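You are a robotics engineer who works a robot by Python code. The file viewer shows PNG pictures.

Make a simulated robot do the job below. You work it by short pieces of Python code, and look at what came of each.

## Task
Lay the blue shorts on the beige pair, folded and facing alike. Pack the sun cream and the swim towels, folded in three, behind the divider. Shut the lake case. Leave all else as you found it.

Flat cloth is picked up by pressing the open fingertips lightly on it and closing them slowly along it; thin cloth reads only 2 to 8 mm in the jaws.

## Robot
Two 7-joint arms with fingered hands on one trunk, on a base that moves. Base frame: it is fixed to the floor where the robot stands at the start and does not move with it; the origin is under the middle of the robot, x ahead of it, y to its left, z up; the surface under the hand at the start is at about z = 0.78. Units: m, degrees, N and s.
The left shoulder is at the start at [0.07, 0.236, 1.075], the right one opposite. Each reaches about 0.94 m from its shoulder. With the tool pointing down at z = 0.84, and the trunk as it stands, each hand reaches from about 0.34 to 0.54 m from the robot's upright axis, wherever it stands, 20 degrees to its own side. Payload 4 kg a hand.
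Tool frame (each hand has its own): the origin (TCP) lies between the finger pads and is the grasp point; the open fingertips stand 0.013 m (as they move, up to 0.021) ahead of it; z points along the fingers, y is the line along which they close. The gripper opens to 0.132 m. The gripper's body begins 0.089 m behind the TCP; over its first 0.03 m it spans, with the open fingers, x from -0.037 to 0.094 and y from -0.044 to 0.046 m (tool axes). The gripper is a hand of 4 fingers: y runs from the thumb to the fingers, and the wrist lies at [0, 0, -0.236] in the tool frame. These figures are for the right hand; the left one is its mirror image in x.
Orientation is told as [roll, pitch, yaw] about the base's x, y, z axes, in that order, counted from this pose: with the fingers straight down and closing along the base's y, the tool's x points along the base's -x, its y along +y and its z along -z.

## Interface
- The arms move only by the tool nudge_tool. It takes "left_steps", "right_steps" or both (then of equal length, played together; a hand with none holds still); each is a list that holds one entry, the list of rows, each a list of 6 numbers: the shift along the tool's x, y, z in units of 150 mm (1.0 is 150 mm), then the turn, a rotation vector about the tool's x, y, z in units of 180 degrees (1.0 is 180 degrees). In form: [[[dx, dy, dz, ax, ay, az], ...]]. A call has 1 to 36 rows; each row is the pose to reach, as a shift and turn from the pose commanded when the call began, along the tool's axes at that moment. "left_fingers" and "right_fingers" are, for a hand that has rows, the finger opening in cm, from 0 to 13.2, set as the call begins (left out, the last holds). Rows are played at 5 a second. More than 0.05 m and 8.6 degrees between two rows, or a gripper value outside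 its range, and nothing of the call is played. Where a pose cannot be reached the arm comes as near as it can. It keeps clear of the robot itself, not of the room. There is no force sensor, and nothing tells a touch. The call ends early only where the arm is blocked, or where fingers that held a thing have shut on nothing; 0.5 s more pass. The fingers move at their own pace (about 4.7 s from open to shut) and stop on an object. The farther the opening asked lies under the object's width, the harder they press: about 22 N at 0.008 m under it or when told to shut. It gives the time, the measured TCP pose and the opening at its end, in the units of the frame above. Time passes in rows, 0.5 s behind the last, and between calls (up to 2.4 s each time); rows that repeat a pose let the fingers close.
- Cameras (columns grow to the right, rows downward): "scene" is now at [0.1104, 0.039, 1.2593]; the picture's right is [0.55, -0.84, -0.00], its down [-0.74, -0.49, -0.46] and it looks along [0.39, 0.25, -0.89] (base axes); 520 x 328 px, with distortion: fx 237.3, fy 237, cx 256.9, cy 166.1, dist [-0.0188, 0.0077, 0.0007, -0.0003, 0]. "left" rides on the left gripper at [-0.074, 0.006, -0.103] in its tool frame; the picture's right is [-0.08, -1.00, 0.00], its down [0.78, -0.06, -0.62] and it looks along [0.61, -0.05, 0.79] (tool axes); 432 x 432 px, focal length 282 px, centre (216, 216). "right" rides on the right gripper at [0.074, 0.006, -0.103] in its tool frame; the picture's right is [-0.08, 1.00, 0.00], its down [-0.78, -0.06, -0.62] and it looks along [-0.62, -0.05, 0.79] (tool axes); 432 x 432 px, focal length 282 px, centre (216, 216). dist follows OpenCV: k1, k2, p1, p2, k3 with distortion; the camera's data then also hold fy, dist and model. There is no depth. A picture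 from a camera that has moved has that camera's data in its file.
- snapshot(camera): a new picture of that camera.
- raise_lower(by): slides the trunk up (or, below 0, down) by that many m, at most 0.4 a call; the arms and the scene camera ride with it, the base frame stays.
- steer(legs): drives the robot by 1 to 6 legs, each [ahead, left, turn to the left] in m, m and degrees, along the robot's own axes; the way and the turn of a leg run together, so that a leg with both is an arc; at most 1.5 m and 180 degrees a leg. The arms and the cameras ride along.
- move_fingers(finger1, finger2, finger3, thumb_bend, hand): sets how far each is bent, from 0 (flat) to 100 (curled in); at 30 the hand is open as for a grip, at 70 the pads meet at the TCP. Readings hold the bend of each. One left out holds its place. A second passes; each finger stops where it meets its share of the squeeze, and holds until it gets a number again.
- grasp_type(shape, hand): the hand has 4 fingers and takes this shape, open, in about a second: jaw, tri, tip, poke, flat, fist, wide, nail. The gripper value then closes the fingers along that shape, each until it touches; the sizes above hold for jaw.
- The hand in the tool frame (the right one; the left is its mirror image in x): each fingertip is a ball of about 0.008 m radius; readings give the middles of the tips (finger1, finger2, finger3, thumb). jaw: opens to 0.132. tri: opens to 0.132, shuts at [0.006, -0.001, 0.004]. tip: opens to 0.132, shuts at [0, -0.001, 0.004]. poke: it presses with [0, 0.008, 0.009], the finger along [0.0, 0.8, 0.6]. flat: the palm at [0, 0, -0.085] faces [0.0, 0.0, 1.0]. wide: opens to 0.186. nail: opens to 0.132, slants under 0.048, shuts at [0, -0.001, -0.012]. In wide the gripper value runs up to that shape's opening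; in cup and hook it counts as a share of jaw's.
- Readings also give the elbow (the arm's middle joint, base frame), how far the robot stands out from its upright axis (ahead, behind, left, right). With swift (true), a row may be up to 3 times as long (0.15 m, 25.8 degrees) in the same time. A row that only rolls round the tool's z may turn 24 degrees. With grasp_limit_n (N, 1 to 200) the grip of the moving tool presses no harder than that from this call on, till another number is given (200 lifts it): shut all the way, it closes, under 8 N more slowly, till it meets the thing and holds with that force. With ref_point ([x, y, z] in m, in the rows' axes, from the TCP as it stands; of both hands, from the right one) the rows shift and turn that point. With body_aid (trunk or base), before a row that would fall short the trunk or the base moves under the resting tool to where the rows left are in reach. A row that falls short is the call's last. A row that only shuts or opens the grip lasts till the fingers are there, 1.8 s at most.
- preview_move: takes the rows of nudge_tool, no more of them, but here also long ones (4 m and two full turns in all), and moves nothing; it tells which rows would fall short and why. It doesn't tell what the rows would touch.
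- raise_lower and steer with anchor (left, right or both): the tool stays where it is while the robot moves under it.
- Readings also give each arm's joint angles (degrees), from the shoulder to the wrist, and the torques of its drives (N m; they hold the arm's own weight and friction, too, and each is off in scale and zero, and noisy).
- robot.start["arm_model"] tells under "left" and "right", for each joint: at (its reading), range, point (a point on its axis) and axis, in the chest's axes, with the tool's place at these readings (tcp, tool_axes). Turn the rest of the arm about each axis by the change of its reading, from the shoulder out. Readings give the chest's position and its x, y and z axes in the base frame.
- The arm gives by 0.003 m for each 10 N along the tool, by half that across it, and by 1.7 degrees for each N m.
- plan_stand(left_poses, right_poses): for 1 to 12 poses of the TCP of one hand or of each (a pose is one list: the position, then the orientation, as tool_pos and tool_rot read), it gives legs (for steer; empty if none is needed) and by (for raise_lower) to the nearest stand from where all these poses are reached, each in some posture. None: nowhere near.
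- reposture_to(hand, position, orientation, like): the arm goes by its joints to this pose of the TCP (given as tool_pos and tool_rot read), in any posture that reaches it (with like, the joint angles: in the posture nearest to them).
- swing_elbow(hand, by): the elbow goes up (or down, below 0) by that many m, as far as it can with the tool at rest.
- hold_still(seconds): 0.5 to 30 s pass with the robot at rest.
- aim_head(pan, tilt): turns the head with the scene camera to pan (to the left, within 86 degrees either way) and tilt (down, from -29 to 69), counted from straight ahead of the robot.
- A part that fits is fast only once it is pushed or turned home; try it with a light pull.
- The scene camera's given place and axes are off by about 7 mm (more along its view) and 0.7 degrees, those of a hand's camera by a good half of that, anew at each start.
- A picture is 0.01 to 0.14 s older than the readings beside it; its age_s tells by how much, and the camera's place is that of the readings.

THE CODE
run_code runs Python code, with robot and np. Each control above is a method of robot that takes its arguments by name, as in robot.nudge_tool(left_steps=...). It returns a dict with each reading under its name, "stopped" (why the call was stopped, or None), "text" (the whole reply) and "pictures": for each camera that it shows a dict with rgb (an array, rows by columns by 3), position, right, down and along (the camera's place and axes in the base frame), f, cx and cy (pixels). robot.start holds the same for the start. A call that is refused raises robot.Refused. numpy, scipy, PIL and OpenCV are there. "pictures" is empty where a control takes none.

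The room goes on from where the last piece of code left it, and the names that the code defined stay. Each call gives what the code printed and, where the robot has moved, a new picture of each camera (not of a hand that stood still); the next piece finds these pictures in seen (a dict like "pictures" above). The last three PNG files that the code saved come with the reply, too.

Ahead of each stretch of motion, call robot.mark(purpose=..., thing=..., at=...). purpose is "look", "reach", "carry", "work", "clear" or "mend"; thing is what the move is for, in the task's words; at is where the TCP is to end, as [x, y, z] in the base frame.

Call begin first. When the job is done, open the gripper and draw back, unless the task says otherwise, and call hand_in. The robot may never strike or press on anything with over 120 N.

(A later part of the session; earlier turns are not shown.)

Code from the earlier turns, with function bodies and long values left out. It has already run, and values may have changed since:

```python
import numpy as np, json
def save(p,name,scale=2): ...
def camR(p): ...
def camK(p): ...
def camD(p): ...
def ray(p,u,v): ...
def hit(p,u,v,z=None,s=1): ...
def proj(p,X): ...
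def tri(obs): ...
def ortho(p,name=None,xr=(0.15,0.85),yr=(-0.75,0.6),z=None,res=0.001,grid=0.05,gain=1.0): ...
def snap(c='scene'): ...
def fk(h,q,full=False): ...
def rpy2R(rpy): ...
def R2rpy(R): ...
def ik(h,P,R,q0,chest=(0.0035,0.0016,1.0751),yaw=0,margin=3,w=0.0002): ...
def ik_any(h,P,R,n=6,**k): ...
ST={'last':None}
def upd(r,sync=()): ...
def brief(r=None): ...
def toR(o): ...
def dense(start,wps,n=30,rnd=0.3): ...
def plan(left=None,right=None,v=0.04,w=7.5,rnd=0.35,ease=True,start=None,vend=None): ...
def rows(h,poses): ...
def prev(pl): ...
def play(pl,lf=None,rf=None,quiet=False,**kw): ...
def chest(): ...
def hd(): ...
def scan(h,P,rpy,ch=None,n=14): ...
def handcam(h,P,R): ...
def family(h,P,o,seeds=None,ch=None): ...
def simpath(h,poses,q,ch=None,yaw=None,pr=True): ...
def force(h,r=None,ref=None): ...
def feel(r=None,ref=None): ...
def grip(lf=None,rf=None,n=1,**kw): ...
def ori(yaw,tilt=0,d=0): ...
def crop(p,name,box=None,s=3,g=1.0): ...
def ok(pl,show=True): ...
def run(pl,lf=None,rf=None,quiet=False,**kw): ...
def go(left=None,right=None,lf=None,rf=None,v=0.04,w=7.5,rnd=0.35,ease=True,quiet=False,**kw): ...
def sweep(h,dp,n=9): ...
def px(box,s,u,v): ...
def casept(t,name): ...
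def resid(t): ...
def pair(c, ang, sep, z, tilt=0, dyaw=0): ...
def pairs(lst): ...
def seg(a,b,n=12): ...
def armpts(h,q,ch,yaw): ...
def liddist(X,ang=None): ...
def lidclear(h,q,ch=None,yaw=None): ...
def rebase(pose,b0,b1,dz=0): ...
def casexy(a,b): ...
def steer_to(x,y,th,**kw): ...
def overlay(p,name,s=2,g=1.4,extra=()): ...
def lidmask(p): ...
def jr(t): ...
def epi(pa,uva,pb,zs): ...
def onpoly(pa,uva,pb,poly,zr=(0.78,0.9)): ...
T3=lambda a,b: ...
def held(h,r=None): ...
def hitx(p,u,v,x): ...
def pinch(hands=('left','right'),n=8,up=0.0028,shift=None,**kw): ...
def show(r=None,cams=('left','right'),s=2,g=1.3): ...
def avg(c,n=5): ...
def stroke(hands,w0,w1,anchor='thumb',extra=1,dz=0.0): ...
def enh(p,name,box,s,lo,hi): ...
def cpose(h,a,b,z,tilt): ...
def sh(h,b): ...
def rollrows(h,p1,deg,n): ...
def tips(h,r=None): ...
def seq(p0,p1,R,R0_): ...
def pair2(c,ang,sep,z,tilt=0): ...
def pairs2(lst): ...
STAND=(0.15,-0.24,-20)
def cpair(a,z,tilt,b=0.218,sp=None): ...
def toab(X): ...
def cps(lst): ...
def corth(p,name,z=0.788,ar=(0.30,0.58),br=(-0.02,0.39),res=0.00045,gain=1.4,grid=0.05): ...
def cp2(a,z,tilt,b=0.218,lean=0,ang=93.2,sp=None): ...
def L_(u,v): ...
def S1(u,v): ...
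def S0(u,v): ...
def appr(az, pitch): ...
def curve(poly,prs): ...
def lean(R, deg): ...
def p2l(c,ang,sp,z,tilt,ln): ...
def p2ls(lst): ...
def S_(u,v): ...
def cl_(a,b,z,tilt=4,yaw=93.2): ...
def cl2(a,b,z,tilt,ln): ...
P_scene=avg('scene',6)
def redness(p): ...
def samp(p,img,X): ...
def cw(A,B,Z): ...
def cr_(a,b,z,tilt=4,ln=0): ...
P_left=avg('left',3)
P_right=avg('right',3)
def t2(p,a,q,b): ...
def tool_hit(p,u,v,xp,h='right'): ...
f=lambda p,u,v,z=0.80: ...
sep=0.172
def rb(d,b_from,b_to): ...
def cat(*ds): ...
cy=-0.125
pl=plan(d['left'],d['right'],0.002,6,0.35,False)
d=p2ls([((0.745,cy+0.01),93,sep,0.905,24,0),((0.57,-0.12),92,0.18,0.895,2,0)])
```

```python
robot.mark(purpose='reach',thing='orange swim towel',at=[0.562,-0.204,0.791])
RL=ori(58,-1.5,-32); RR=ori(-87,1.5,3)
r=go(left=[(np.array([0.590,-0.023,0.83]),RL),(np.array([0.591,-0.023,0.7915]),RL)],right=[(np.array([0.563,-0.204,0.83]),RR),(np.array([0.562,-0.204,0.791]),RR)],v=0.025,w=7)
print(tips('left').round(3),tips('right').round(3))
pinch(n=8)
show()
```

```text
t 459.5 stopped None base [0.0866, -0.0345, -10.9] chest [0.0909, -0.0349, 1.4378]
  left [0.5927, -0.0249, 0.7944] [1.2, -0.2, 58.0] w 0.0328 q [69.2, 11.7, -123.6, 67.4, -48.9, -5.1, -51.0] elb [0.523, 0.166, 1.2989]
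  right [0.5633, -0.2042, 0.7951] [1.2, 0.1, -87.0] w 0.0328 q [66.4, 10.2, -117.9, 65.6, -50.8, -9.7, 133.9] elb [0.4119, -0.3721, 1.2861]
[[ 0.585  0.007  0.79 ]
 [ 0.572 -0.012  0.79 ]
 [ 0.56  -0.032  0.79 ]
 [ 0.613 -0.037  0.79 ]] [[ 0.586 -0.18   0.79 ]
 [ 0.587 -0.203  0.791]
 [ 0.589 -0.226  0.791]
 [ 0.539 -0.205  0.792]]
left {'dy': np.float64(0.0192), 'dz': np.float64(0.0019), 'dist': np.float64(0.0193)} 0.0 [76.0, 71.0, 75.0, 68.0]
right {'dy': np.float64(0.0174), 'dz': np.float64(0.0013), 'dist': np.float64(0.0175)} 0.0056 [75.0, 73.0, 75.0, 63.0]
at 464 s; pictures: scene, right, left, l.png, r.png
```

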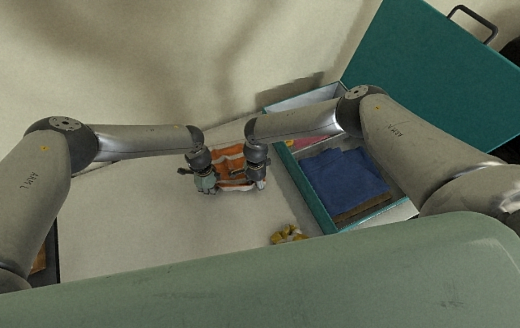

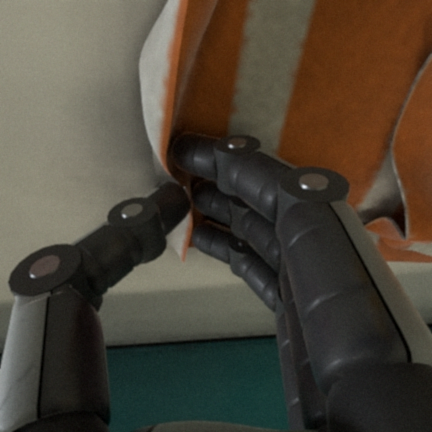

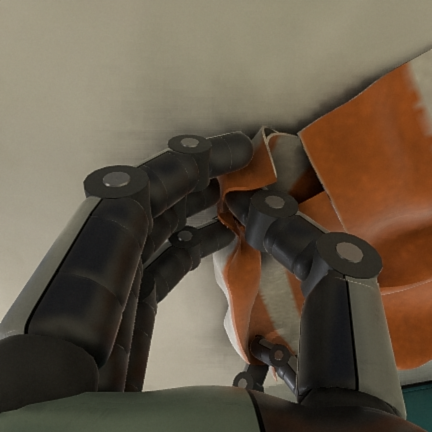

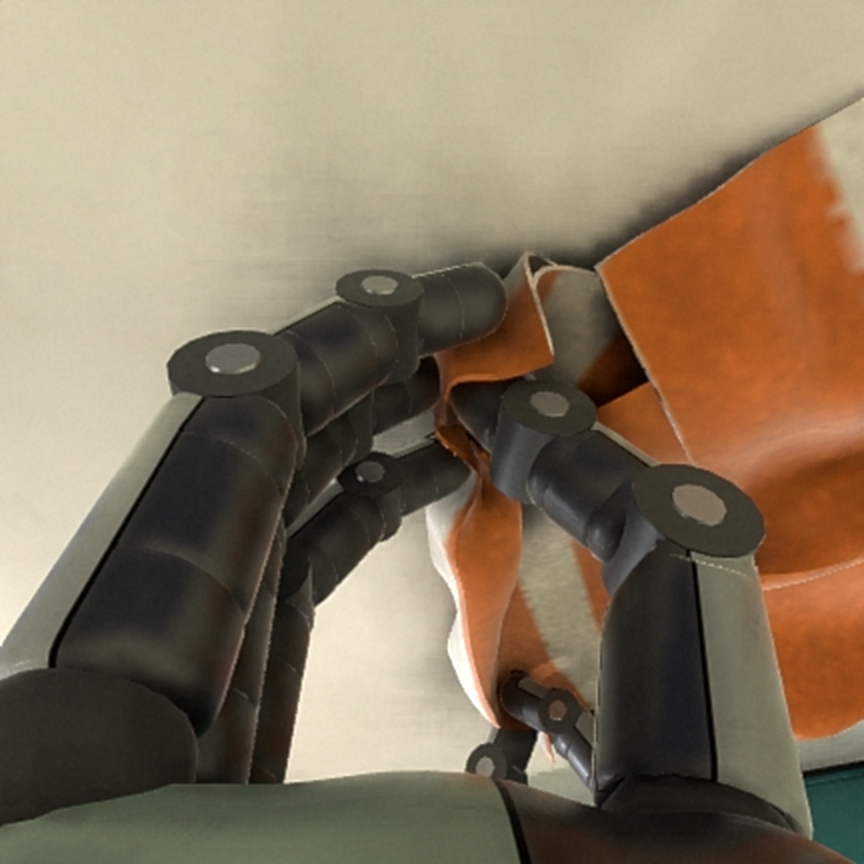

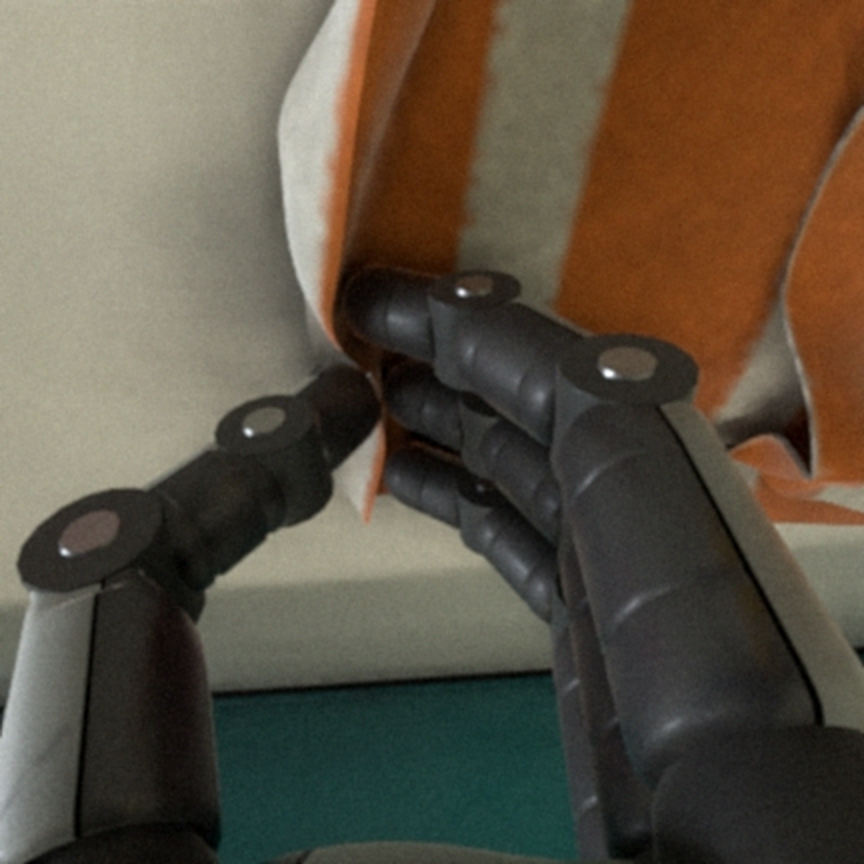

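```python
cy=-0.115; s2=0.19
robot.mark(purpose='work',thing='orange swim towel',at=[0.775,cy-0.09,1.2])
d=p2ls([((0.585,cy),88,0.183,0.87,6,0),((0.64,cy),93,s2,1.02,22,0),((0.72,cy+0.003),93,s2,1.16,38,0),((0.765,cy+0.005),93,s2,1.205,44,0)])
d['left'][0]=(d['left'][0][0],ori(76,4,-5))
r=go(**d,v=0.035,w=6)
show(cams=('left','right'))
crop(snap('scene'),'s.png',(130,20,330,220),4,1.2)
```

```text
t 467.2 stopped None base [0.0867, -0.0345, -10.9] chest [0.0949, -0.0351, 1.4376]
  left [0.7612, -0.017, 1.2044] [-43.8, -0.1, 93.0] w 0.0 q [112.2, 22.9, -116.6, 107.0, -72.4, -29.3, 7.0] elb [0.5302, 0.2311, 1.5501]
  right [0.7722, -0.2052, 1.205] [43.9, 0.0, -86.9] w 0.0001 q [99.5, 25.3, -101.8, 96.6, -55.6, -28.8, 141.7] elb [0.4068, -0.4591, 1.485]
at 470 s; pictures: scene, right, left, l.png, r.png, s.png
```

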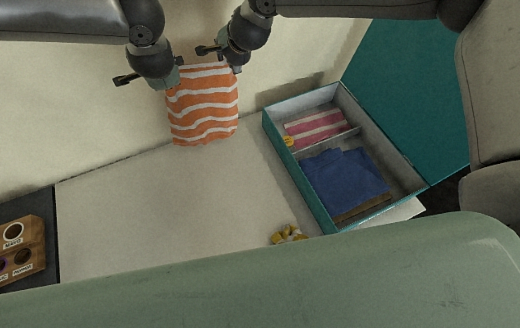

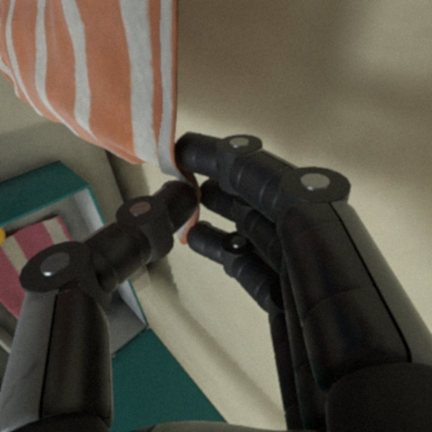

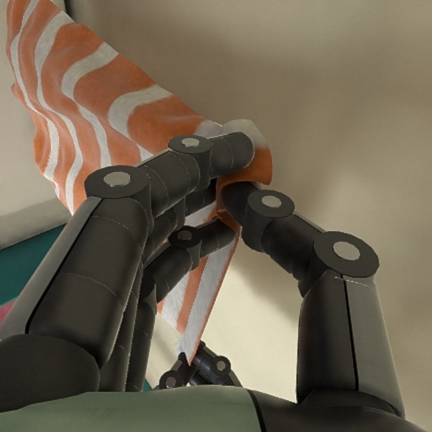

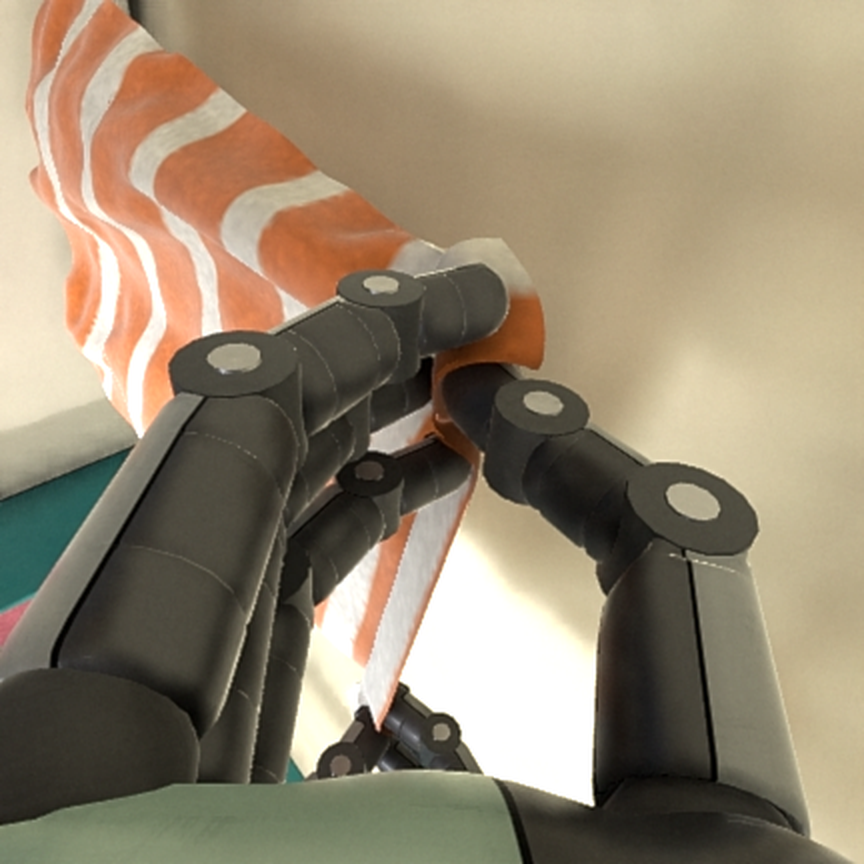

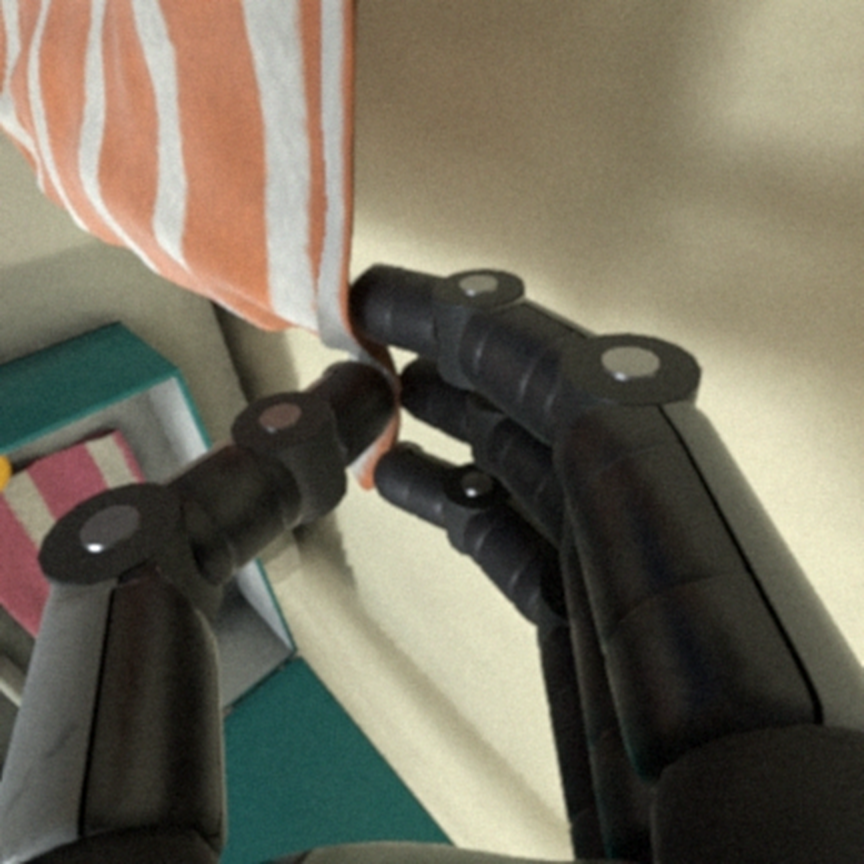

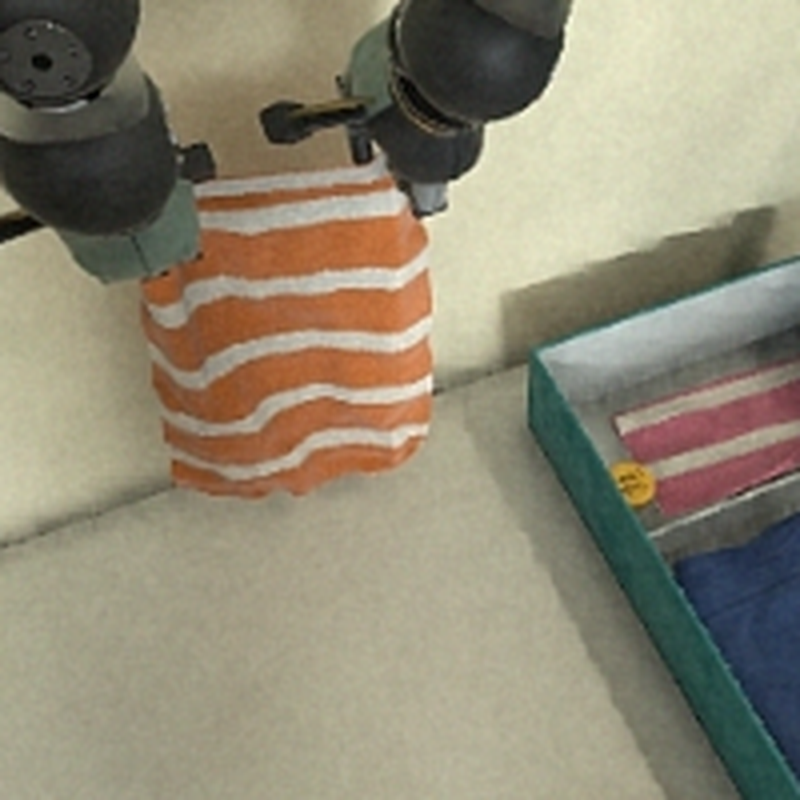

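```python
robot.mark(purpose='work',thing='orange swim towel',at=[0.44,cy-0.1,0.812])
s2=0.193
d=p2ls([((0.79,cy+0.007),93,s2,1.165,44,0),((0.765,cy+0.006),93,s2,1.115,38,0),((0.62,cy-0.002),93,s2,0.975,20,0),((0.49,cy-0.009),93,s2,0.855,5,0),((0.435,cy-0.012),93,s2,0.812,-3,0)])
r=go(**d,v=0.03,w=6)
show(cams=('scene',))
ortho(P_scene,'o.png',(0.35,0.88),(-0.4,0.15),0.785,0.0007,0.05,1.2)
```

```text
t 475.4 stopped None base [0.0867, -0.0345, -10.9] chest [0.0936, -0.0353, 1.4374]
  left [0.4314, -0.0333, 0.8109] [2.7, 0.1, 92.8] w 0.0 q [68.8, 14.2, -126.5, 96.2, -49.6, -22.1, 3.7] elb [0.522, 0.1828, 1.296]
  right [0.4417, -0.2237, 0.811] [-3.0, -0.1, -87.1] w 0.0 q [66.5, 22.3, -118.9, 91.6, -54.1, -20.4, 143.9] elb [0.384, -0.441, 1.292]
at 476 s; pictures: scene, right, left, s.png, o.png
```

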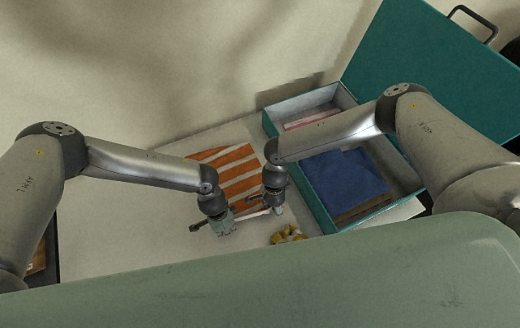

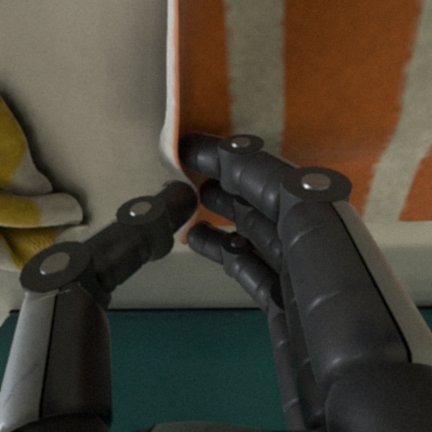

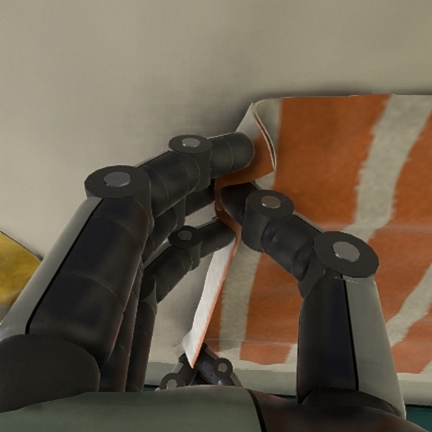

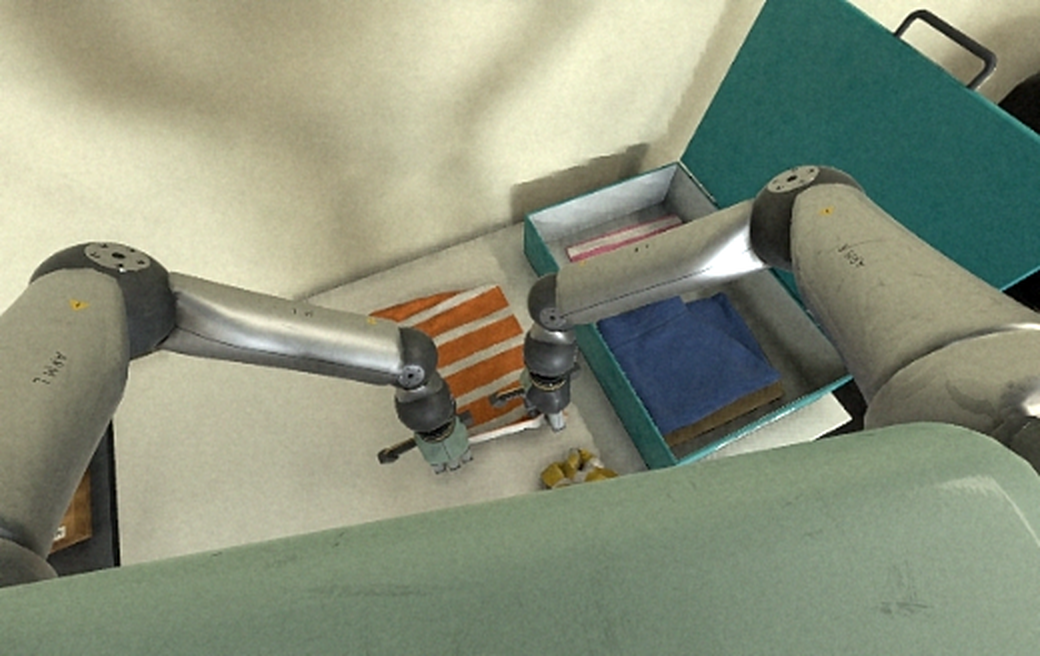

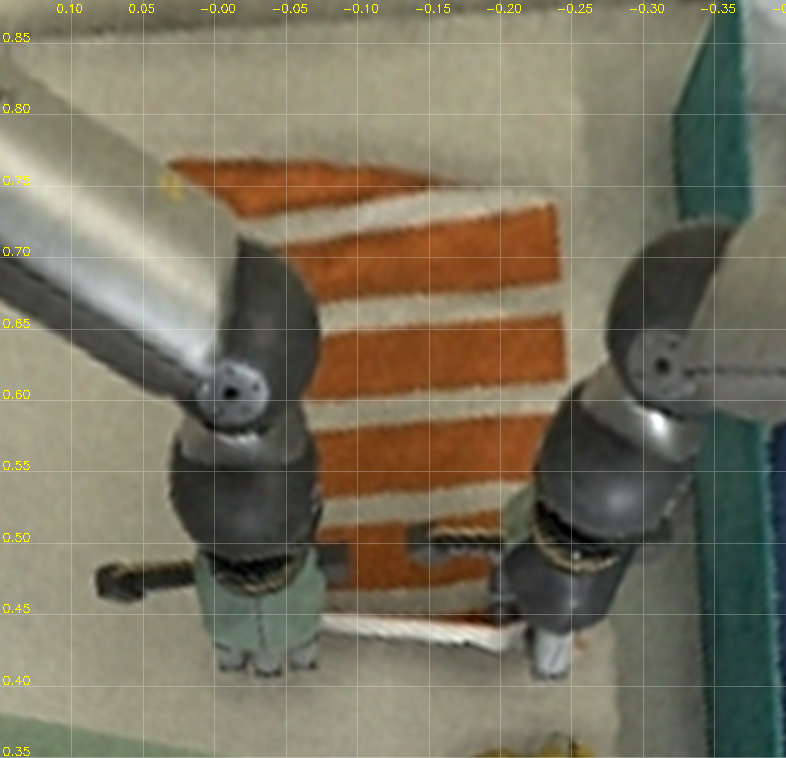

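```python
d=p2ls([((0.422,cy-0.013),93,s2,0.818,-3,0)])
pl=plan(d['left'],d['right'],0.0026,6,0.35,False); print(len(pl['left']))
r=run(pl,3.2,3.2,quiet=True)
robot.mark(purpose='reach',thing='orange swim towel',at=[0.525,-0.205,0.791])
d=p2ls([((0.425,cy-0.012),93,s2,0.86,-2,0),((0.513,cy-0.002),96,0.185,0.865,0,0)])
r=go(**d,v=0.03,w=6)
show(cams=('left','right'))
ortho(P_left,'o.png',(0.36,0.70),(-0.3,0.1),0.784,0.0005,0.05,1.2)
```

```text
6
t 479.5 stopped None base [0.0867, -0.0345, -10.9] chest [0.0941, -0.0351, 1.4369]
  left [0.5052, -0.0257, 0.8627] [0.1, 0.1, 96.0] w 0.0331 q [76.6, 18.3, -123.3, 97.5, -53.9, -17.3, 4.6] elb [0.538, 0.203, 1.342]
  right [0.5249, -0.2097, 0.8645] [-0.2, -0.1, -84.3] w 0.0322 q [72.9, 18.7, -114.4, 86.7, -59.4, -14.6, 140.8] elb [0.41, -0.4229, 1.326]
at 480 s; pictures: scene, right, left, l.png, r.png, o.png
```

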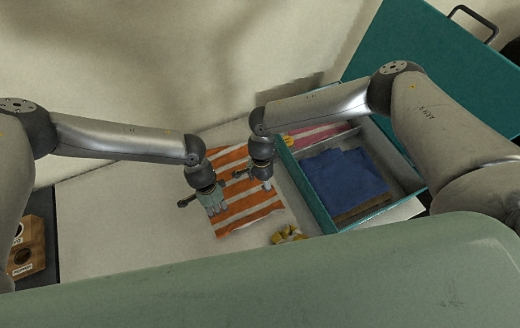

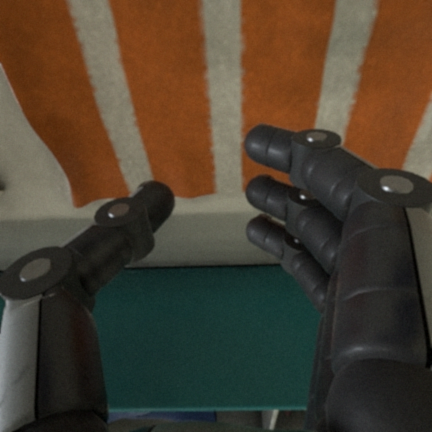

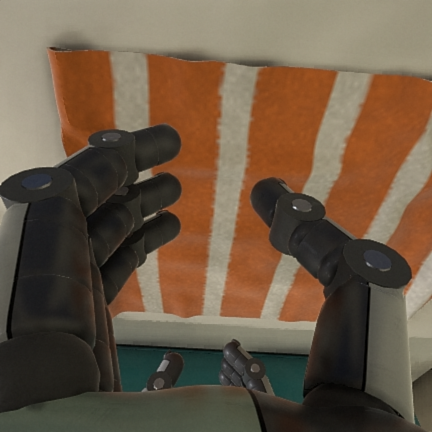

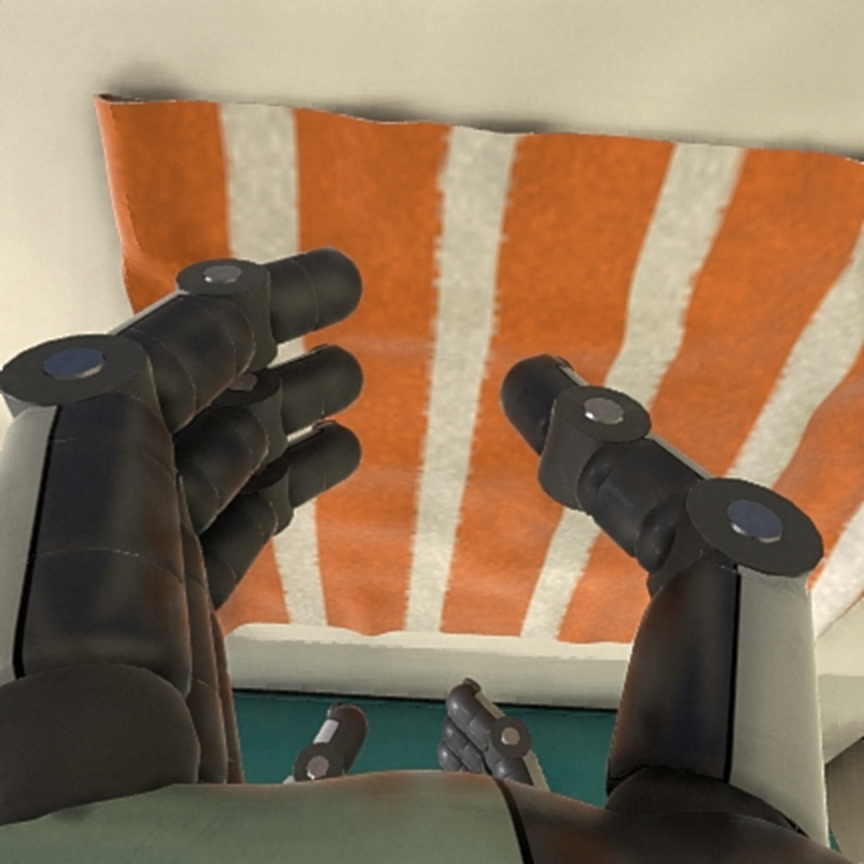

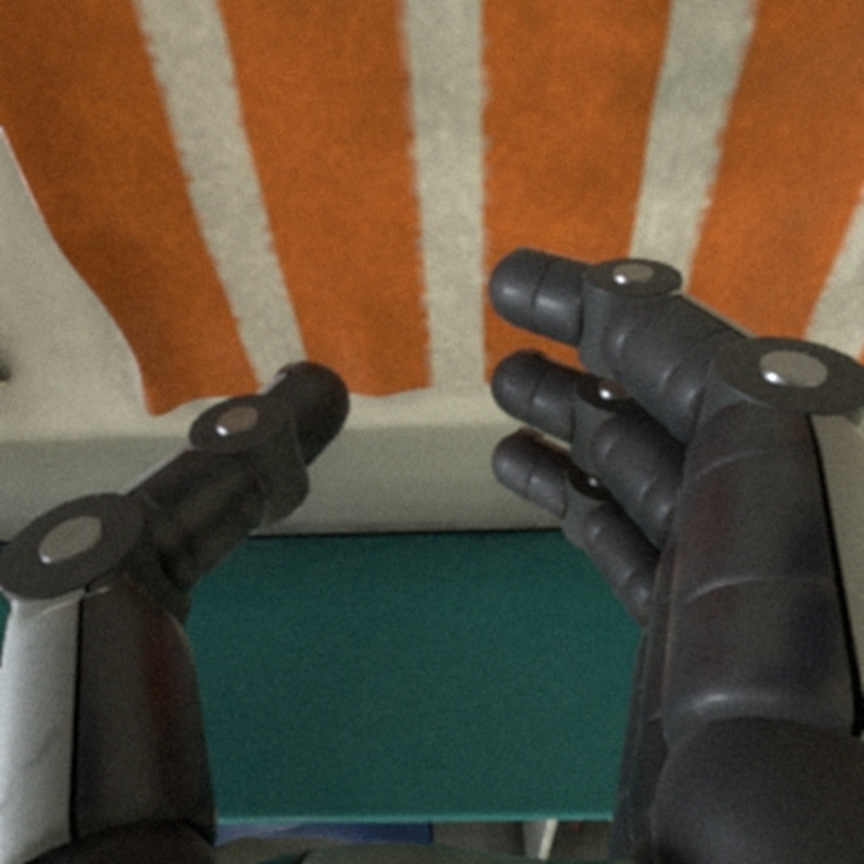

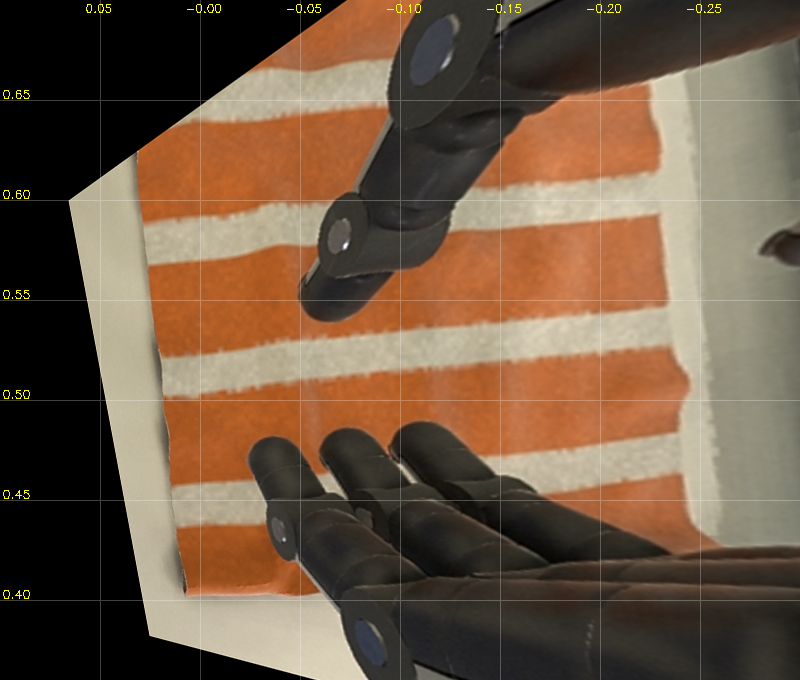

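```python
g=lambda p,u,v: hit(p,u,v,0.784,2)[:2].round(3).tolist()
print('L',[g(P_left,u,v) for u,v in [(451,126),(440,250),(430,370),(406,630)]])
print('R',[g(P_right,u,v) for u,v in [(431,386),(422,250),(410,100),(402,5)]])
```

```text
L [[0.502, 0.018], [0.506, -0.018], [0.511, -0.064], [0.529, -0.235]]
R [[0.525, -0.256], [0.521, -0.203], [0.517, -0.16], [0.515, -0.138]]
at 480 s; pictures: none, as the robot has not moved
```

```python
RL=ori(95.5,-1.5,5.5); RR=ori(-85,1.5,5)
r=go(left=[(np.array([0.5025,-0.027,0.791]),RL)],right=[(np.array([0.5195,-0.212,0.791]),RR)],v=0.025,w=7,quiet=True)
print(tips('left').round(3),tips('right').round(3))
pinch(n=8)
show()
```

```text
[[ 0.478 -0.007  0.79 ]
 [ 0.481 -0.03   0.79 ]
 [ 0.483 -0.053  0.789]
 [ 0.53  -0.026  0.79 ]] [[ 0.542 -0.188  0.79 ]
 [ 0.544 -0.211  0.791]
 [ 0.546 -0.234  0.79 ]
 [ 0.497 -0.215  0.792]]
left {'dy': np.float64(0.0175), 'dz': np.float64(0.0039), 'dist': np.float64(0.0179)} 0.0079 [72.0, 69.0, 71.0, 69.0]
right {'dy': np.float64(0.0175), 'dz': np.float64(0.0027), 'dist': np.float64(0.0177)} 0.0036 [75.0, 73.0, 75.0, 64.0]
at 485 s; pictures: scene, right, left, l.png, r.png
```

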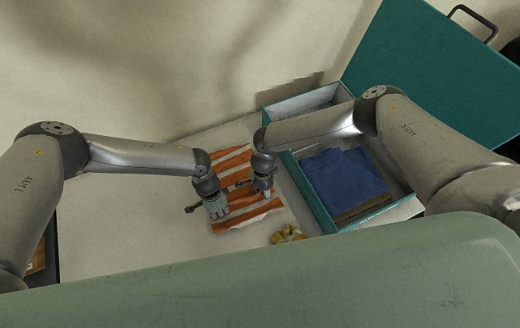

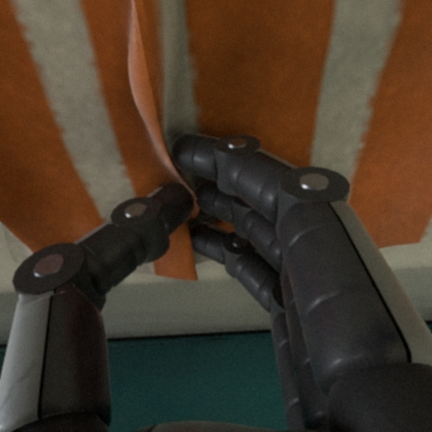

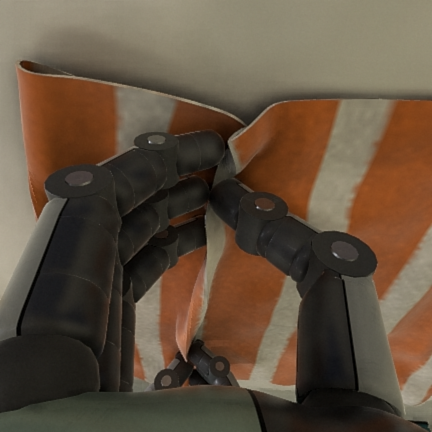

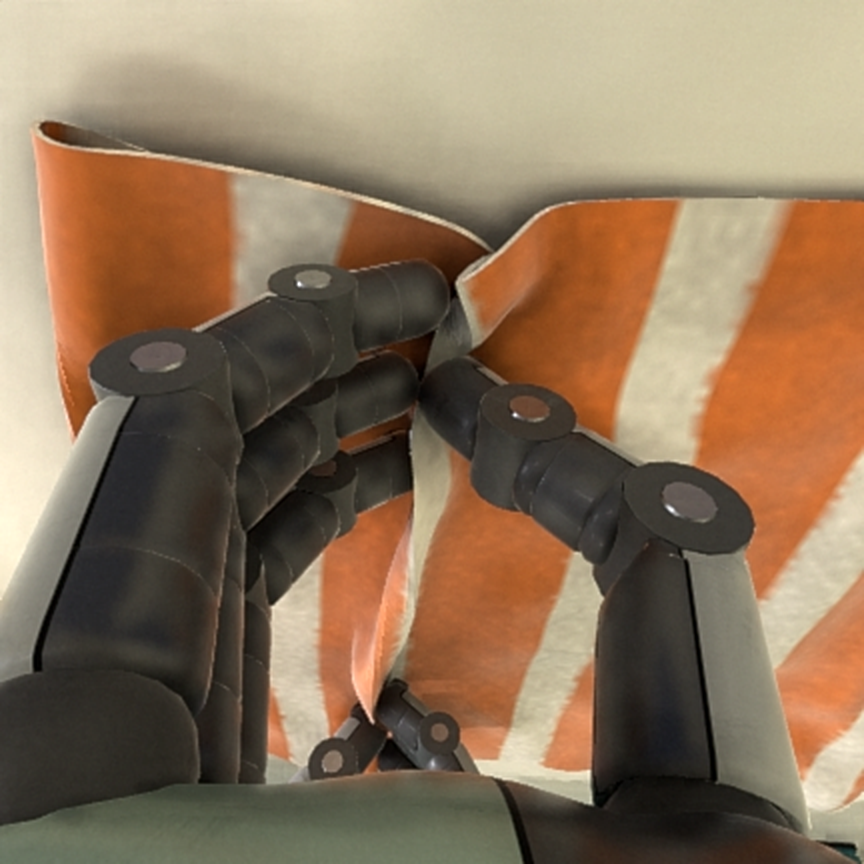

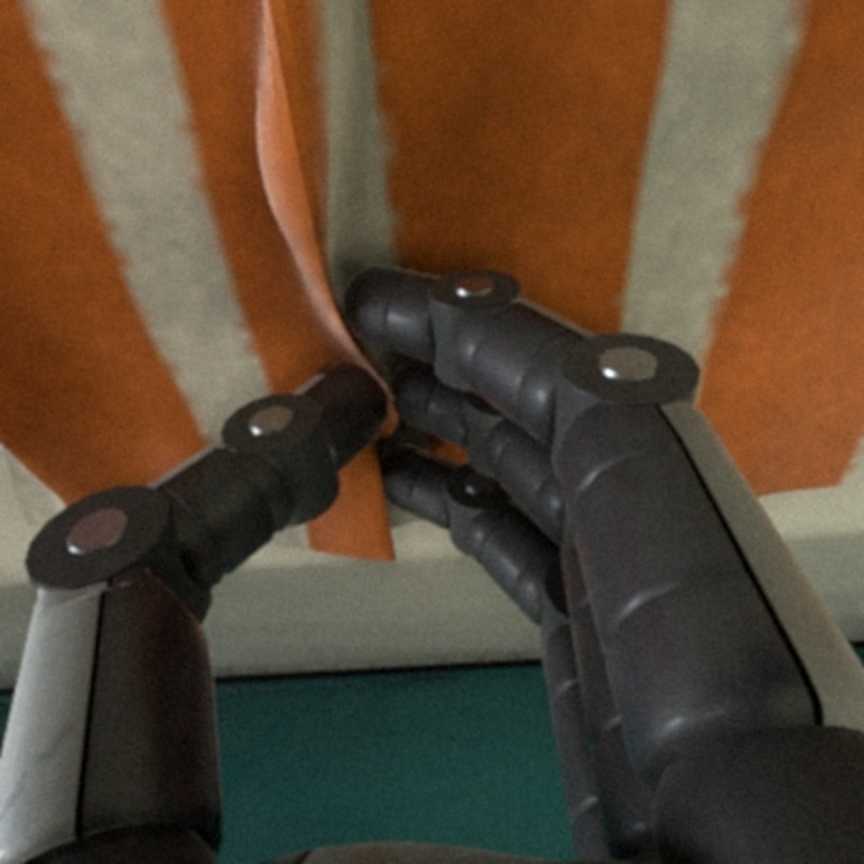

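```python
sep=0.185; b1=ST['last']['robot x, y, heading']
Lc,Rc=[rebase(p,STAND,b1) for p in cp2(0.34,1.21,34,0.214)]
robot.mark(purpose='carry',thing='orange swim towel',at=[float(v) for v in Rc[0]])
d=p2ls([((0.52,-0.12),95,sep,0.90,6,0),((0.57,-0.125),96,sep,1.08,22,0),((0.595,-0.17),99,sep,1.19,31,0)])
r=go(left=d['left']+[Lc],right=d['right']+[Rc],v=0.03,w=6)
show(cams=('left','right'))
crop(snap('scene'),'s.png',(170,40,350,220),5,1.2)
```

```text
t 489.6 stopped None base [0.0867, -0.0345, -10.9] chest [0.0933, -0.0377, 1.4371]
  left [0.5789, -0.178, 1.2081] [-34.1, -0.2, 102.5] w 0.0001 q [128.7, -15.2, -117.4, 104.1, -71.7, 5.6, 47.0] elb [0.4401, 0.0169, 1.631]
  right [0.6186, -0.3577, 1.2091] [34.0, 0.2, -77.8] w 0.0019 q [104.1, 60.0, -100.0, 121.2, -61.0, -13.6, 125.7] elb [0.249, -0.5961, 1.4808]
at 492 s; pictures: scene, right, left, l.png, r.png, s.png
```

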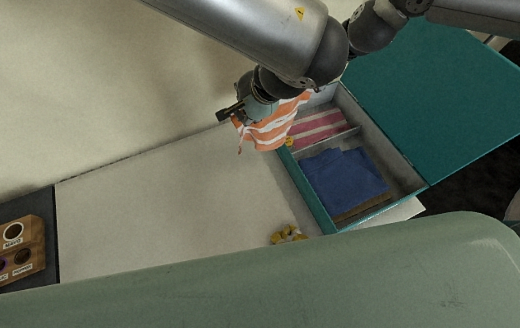

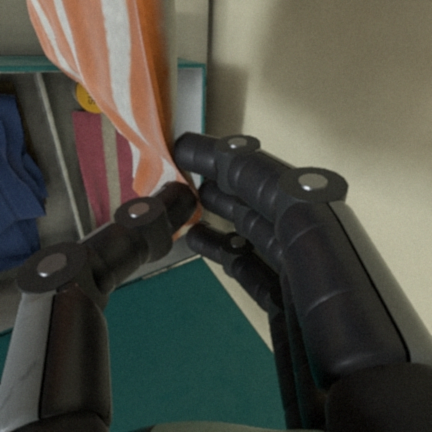

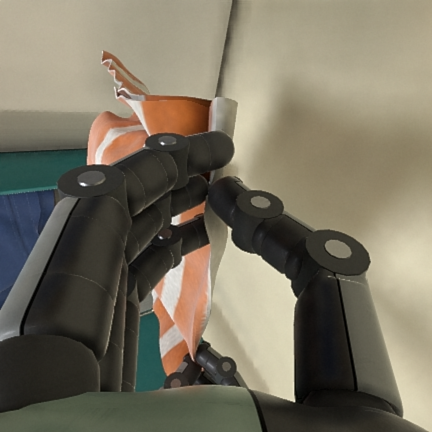

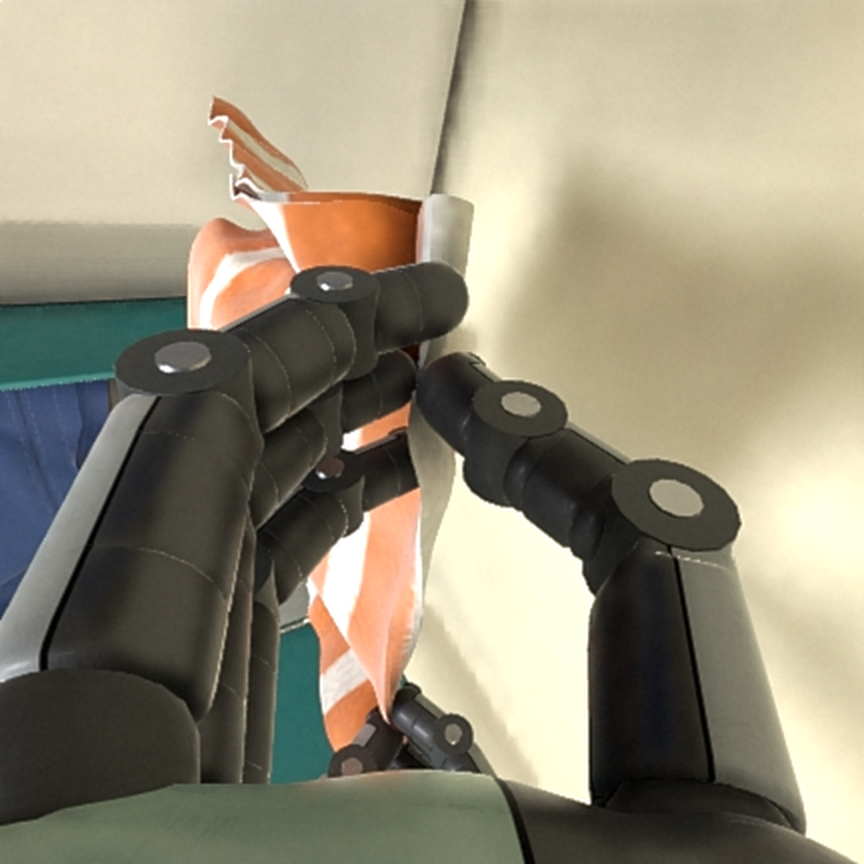

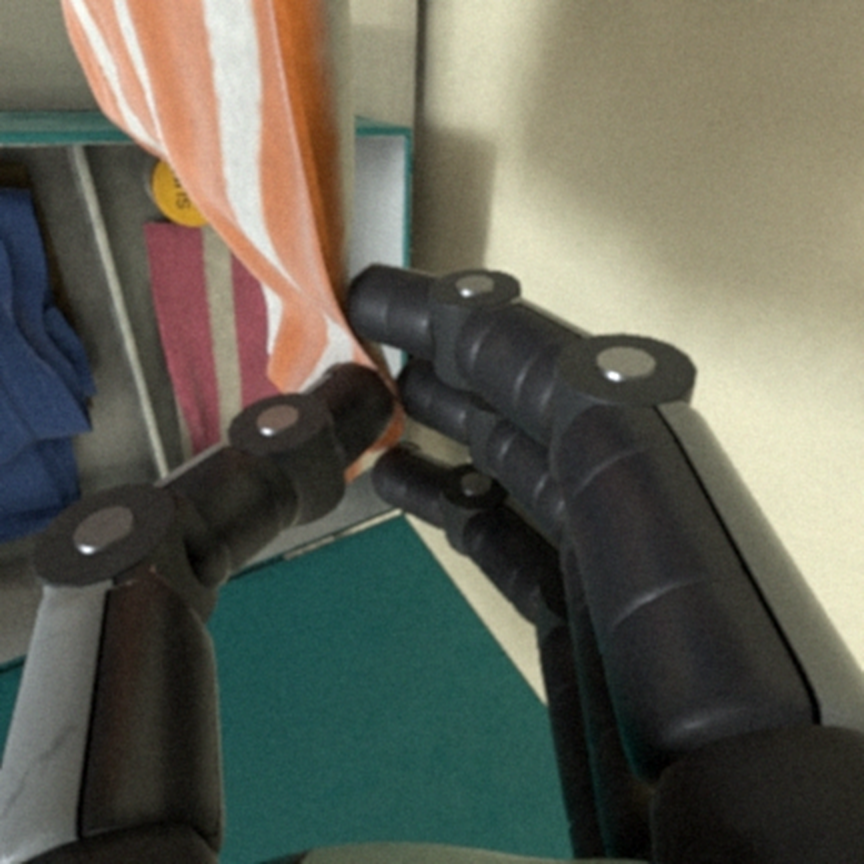

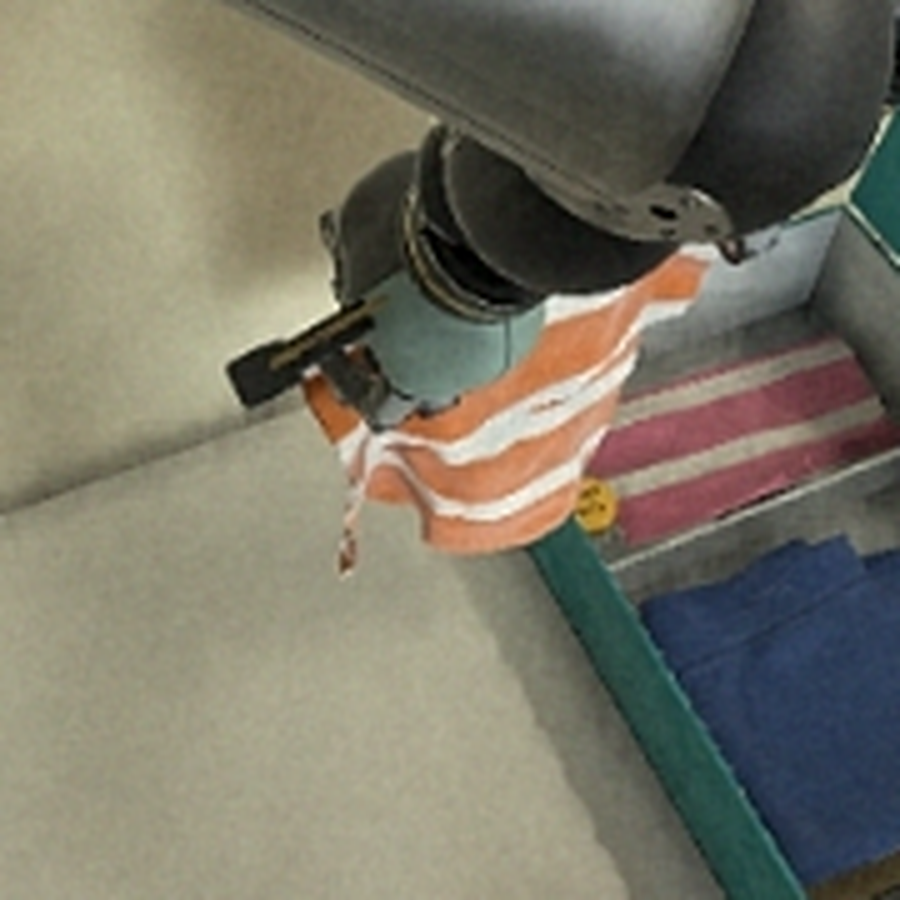

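```python
robot.mark(purpose='carry',thing='orange swim towel',at=[float(v) for v in cp2(0.398,0.838,10,0.222)[1][0]])
r=steer_to(*STAND)
print(lidclear('right',r['right_joint angles']))
sep=0.188
r=go(**cps([(0.362,1.15,30,0.222,3,93.2),(0.366,1.09,26,0.222,5,93.2)]),v=0.025,w=6)
print(lidclear('right',r['right_joint angles']))
show(cams=('left','right'))
crop(avg('scene',3),'s.png',(180,70,330,220),6,1.2)
```

```text
t 494.4 stopped None base [0.1527, -0.2387, -20.3] chest [0.1544, -0.2462, 1.4369]
  left [0.6114, -0.4614, 1.2071] [-33.9, -0.4, 93.3] w 0.0001 q [128.6, -15.2, -117.4, 104.0, -71.7, 5.6, 46.7] elb [0.505, -0.2452, 1.631]
  right [0.6224, -0.6445, 1.2078] [34.0, 0.3, -87.0] w 0.0019 q [104.1, 60.0, -100.1, 121.3, -61.0, -13.7, 125.9] elb [0.2201, -0.8199, 1.4809]
[0.168, 0.169, 0.143, 0.079, 0.18]
t 496.6 stopped None base [0.1527, -0.2384, -20.3] chest [0.1553, -0.2434, 1.4368]
  left [0.6384, -0.4599, 1.0897] [-26.0, -0.3, 93.5] w 0.0001 q [109.6, -11.8, -122.9, 94.1, -68.3, -3.9, 37.6] elb [0.565, -0.2441, 1.5329]
  right [0.6492, -0.6456, 1.0903] [25.9, -5.1, -86.6] w 0.0019 q [93.5, 48.2, -105.9, 107.9, -57.3, -20.5, 120.6] elb [0.2911, -0.796, 1.4439]
[0.122, 0.093, 0.095, 0.064, 0.165]
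at 500 s; pictures: scene, right, left, l.png, r.png, s.png
```

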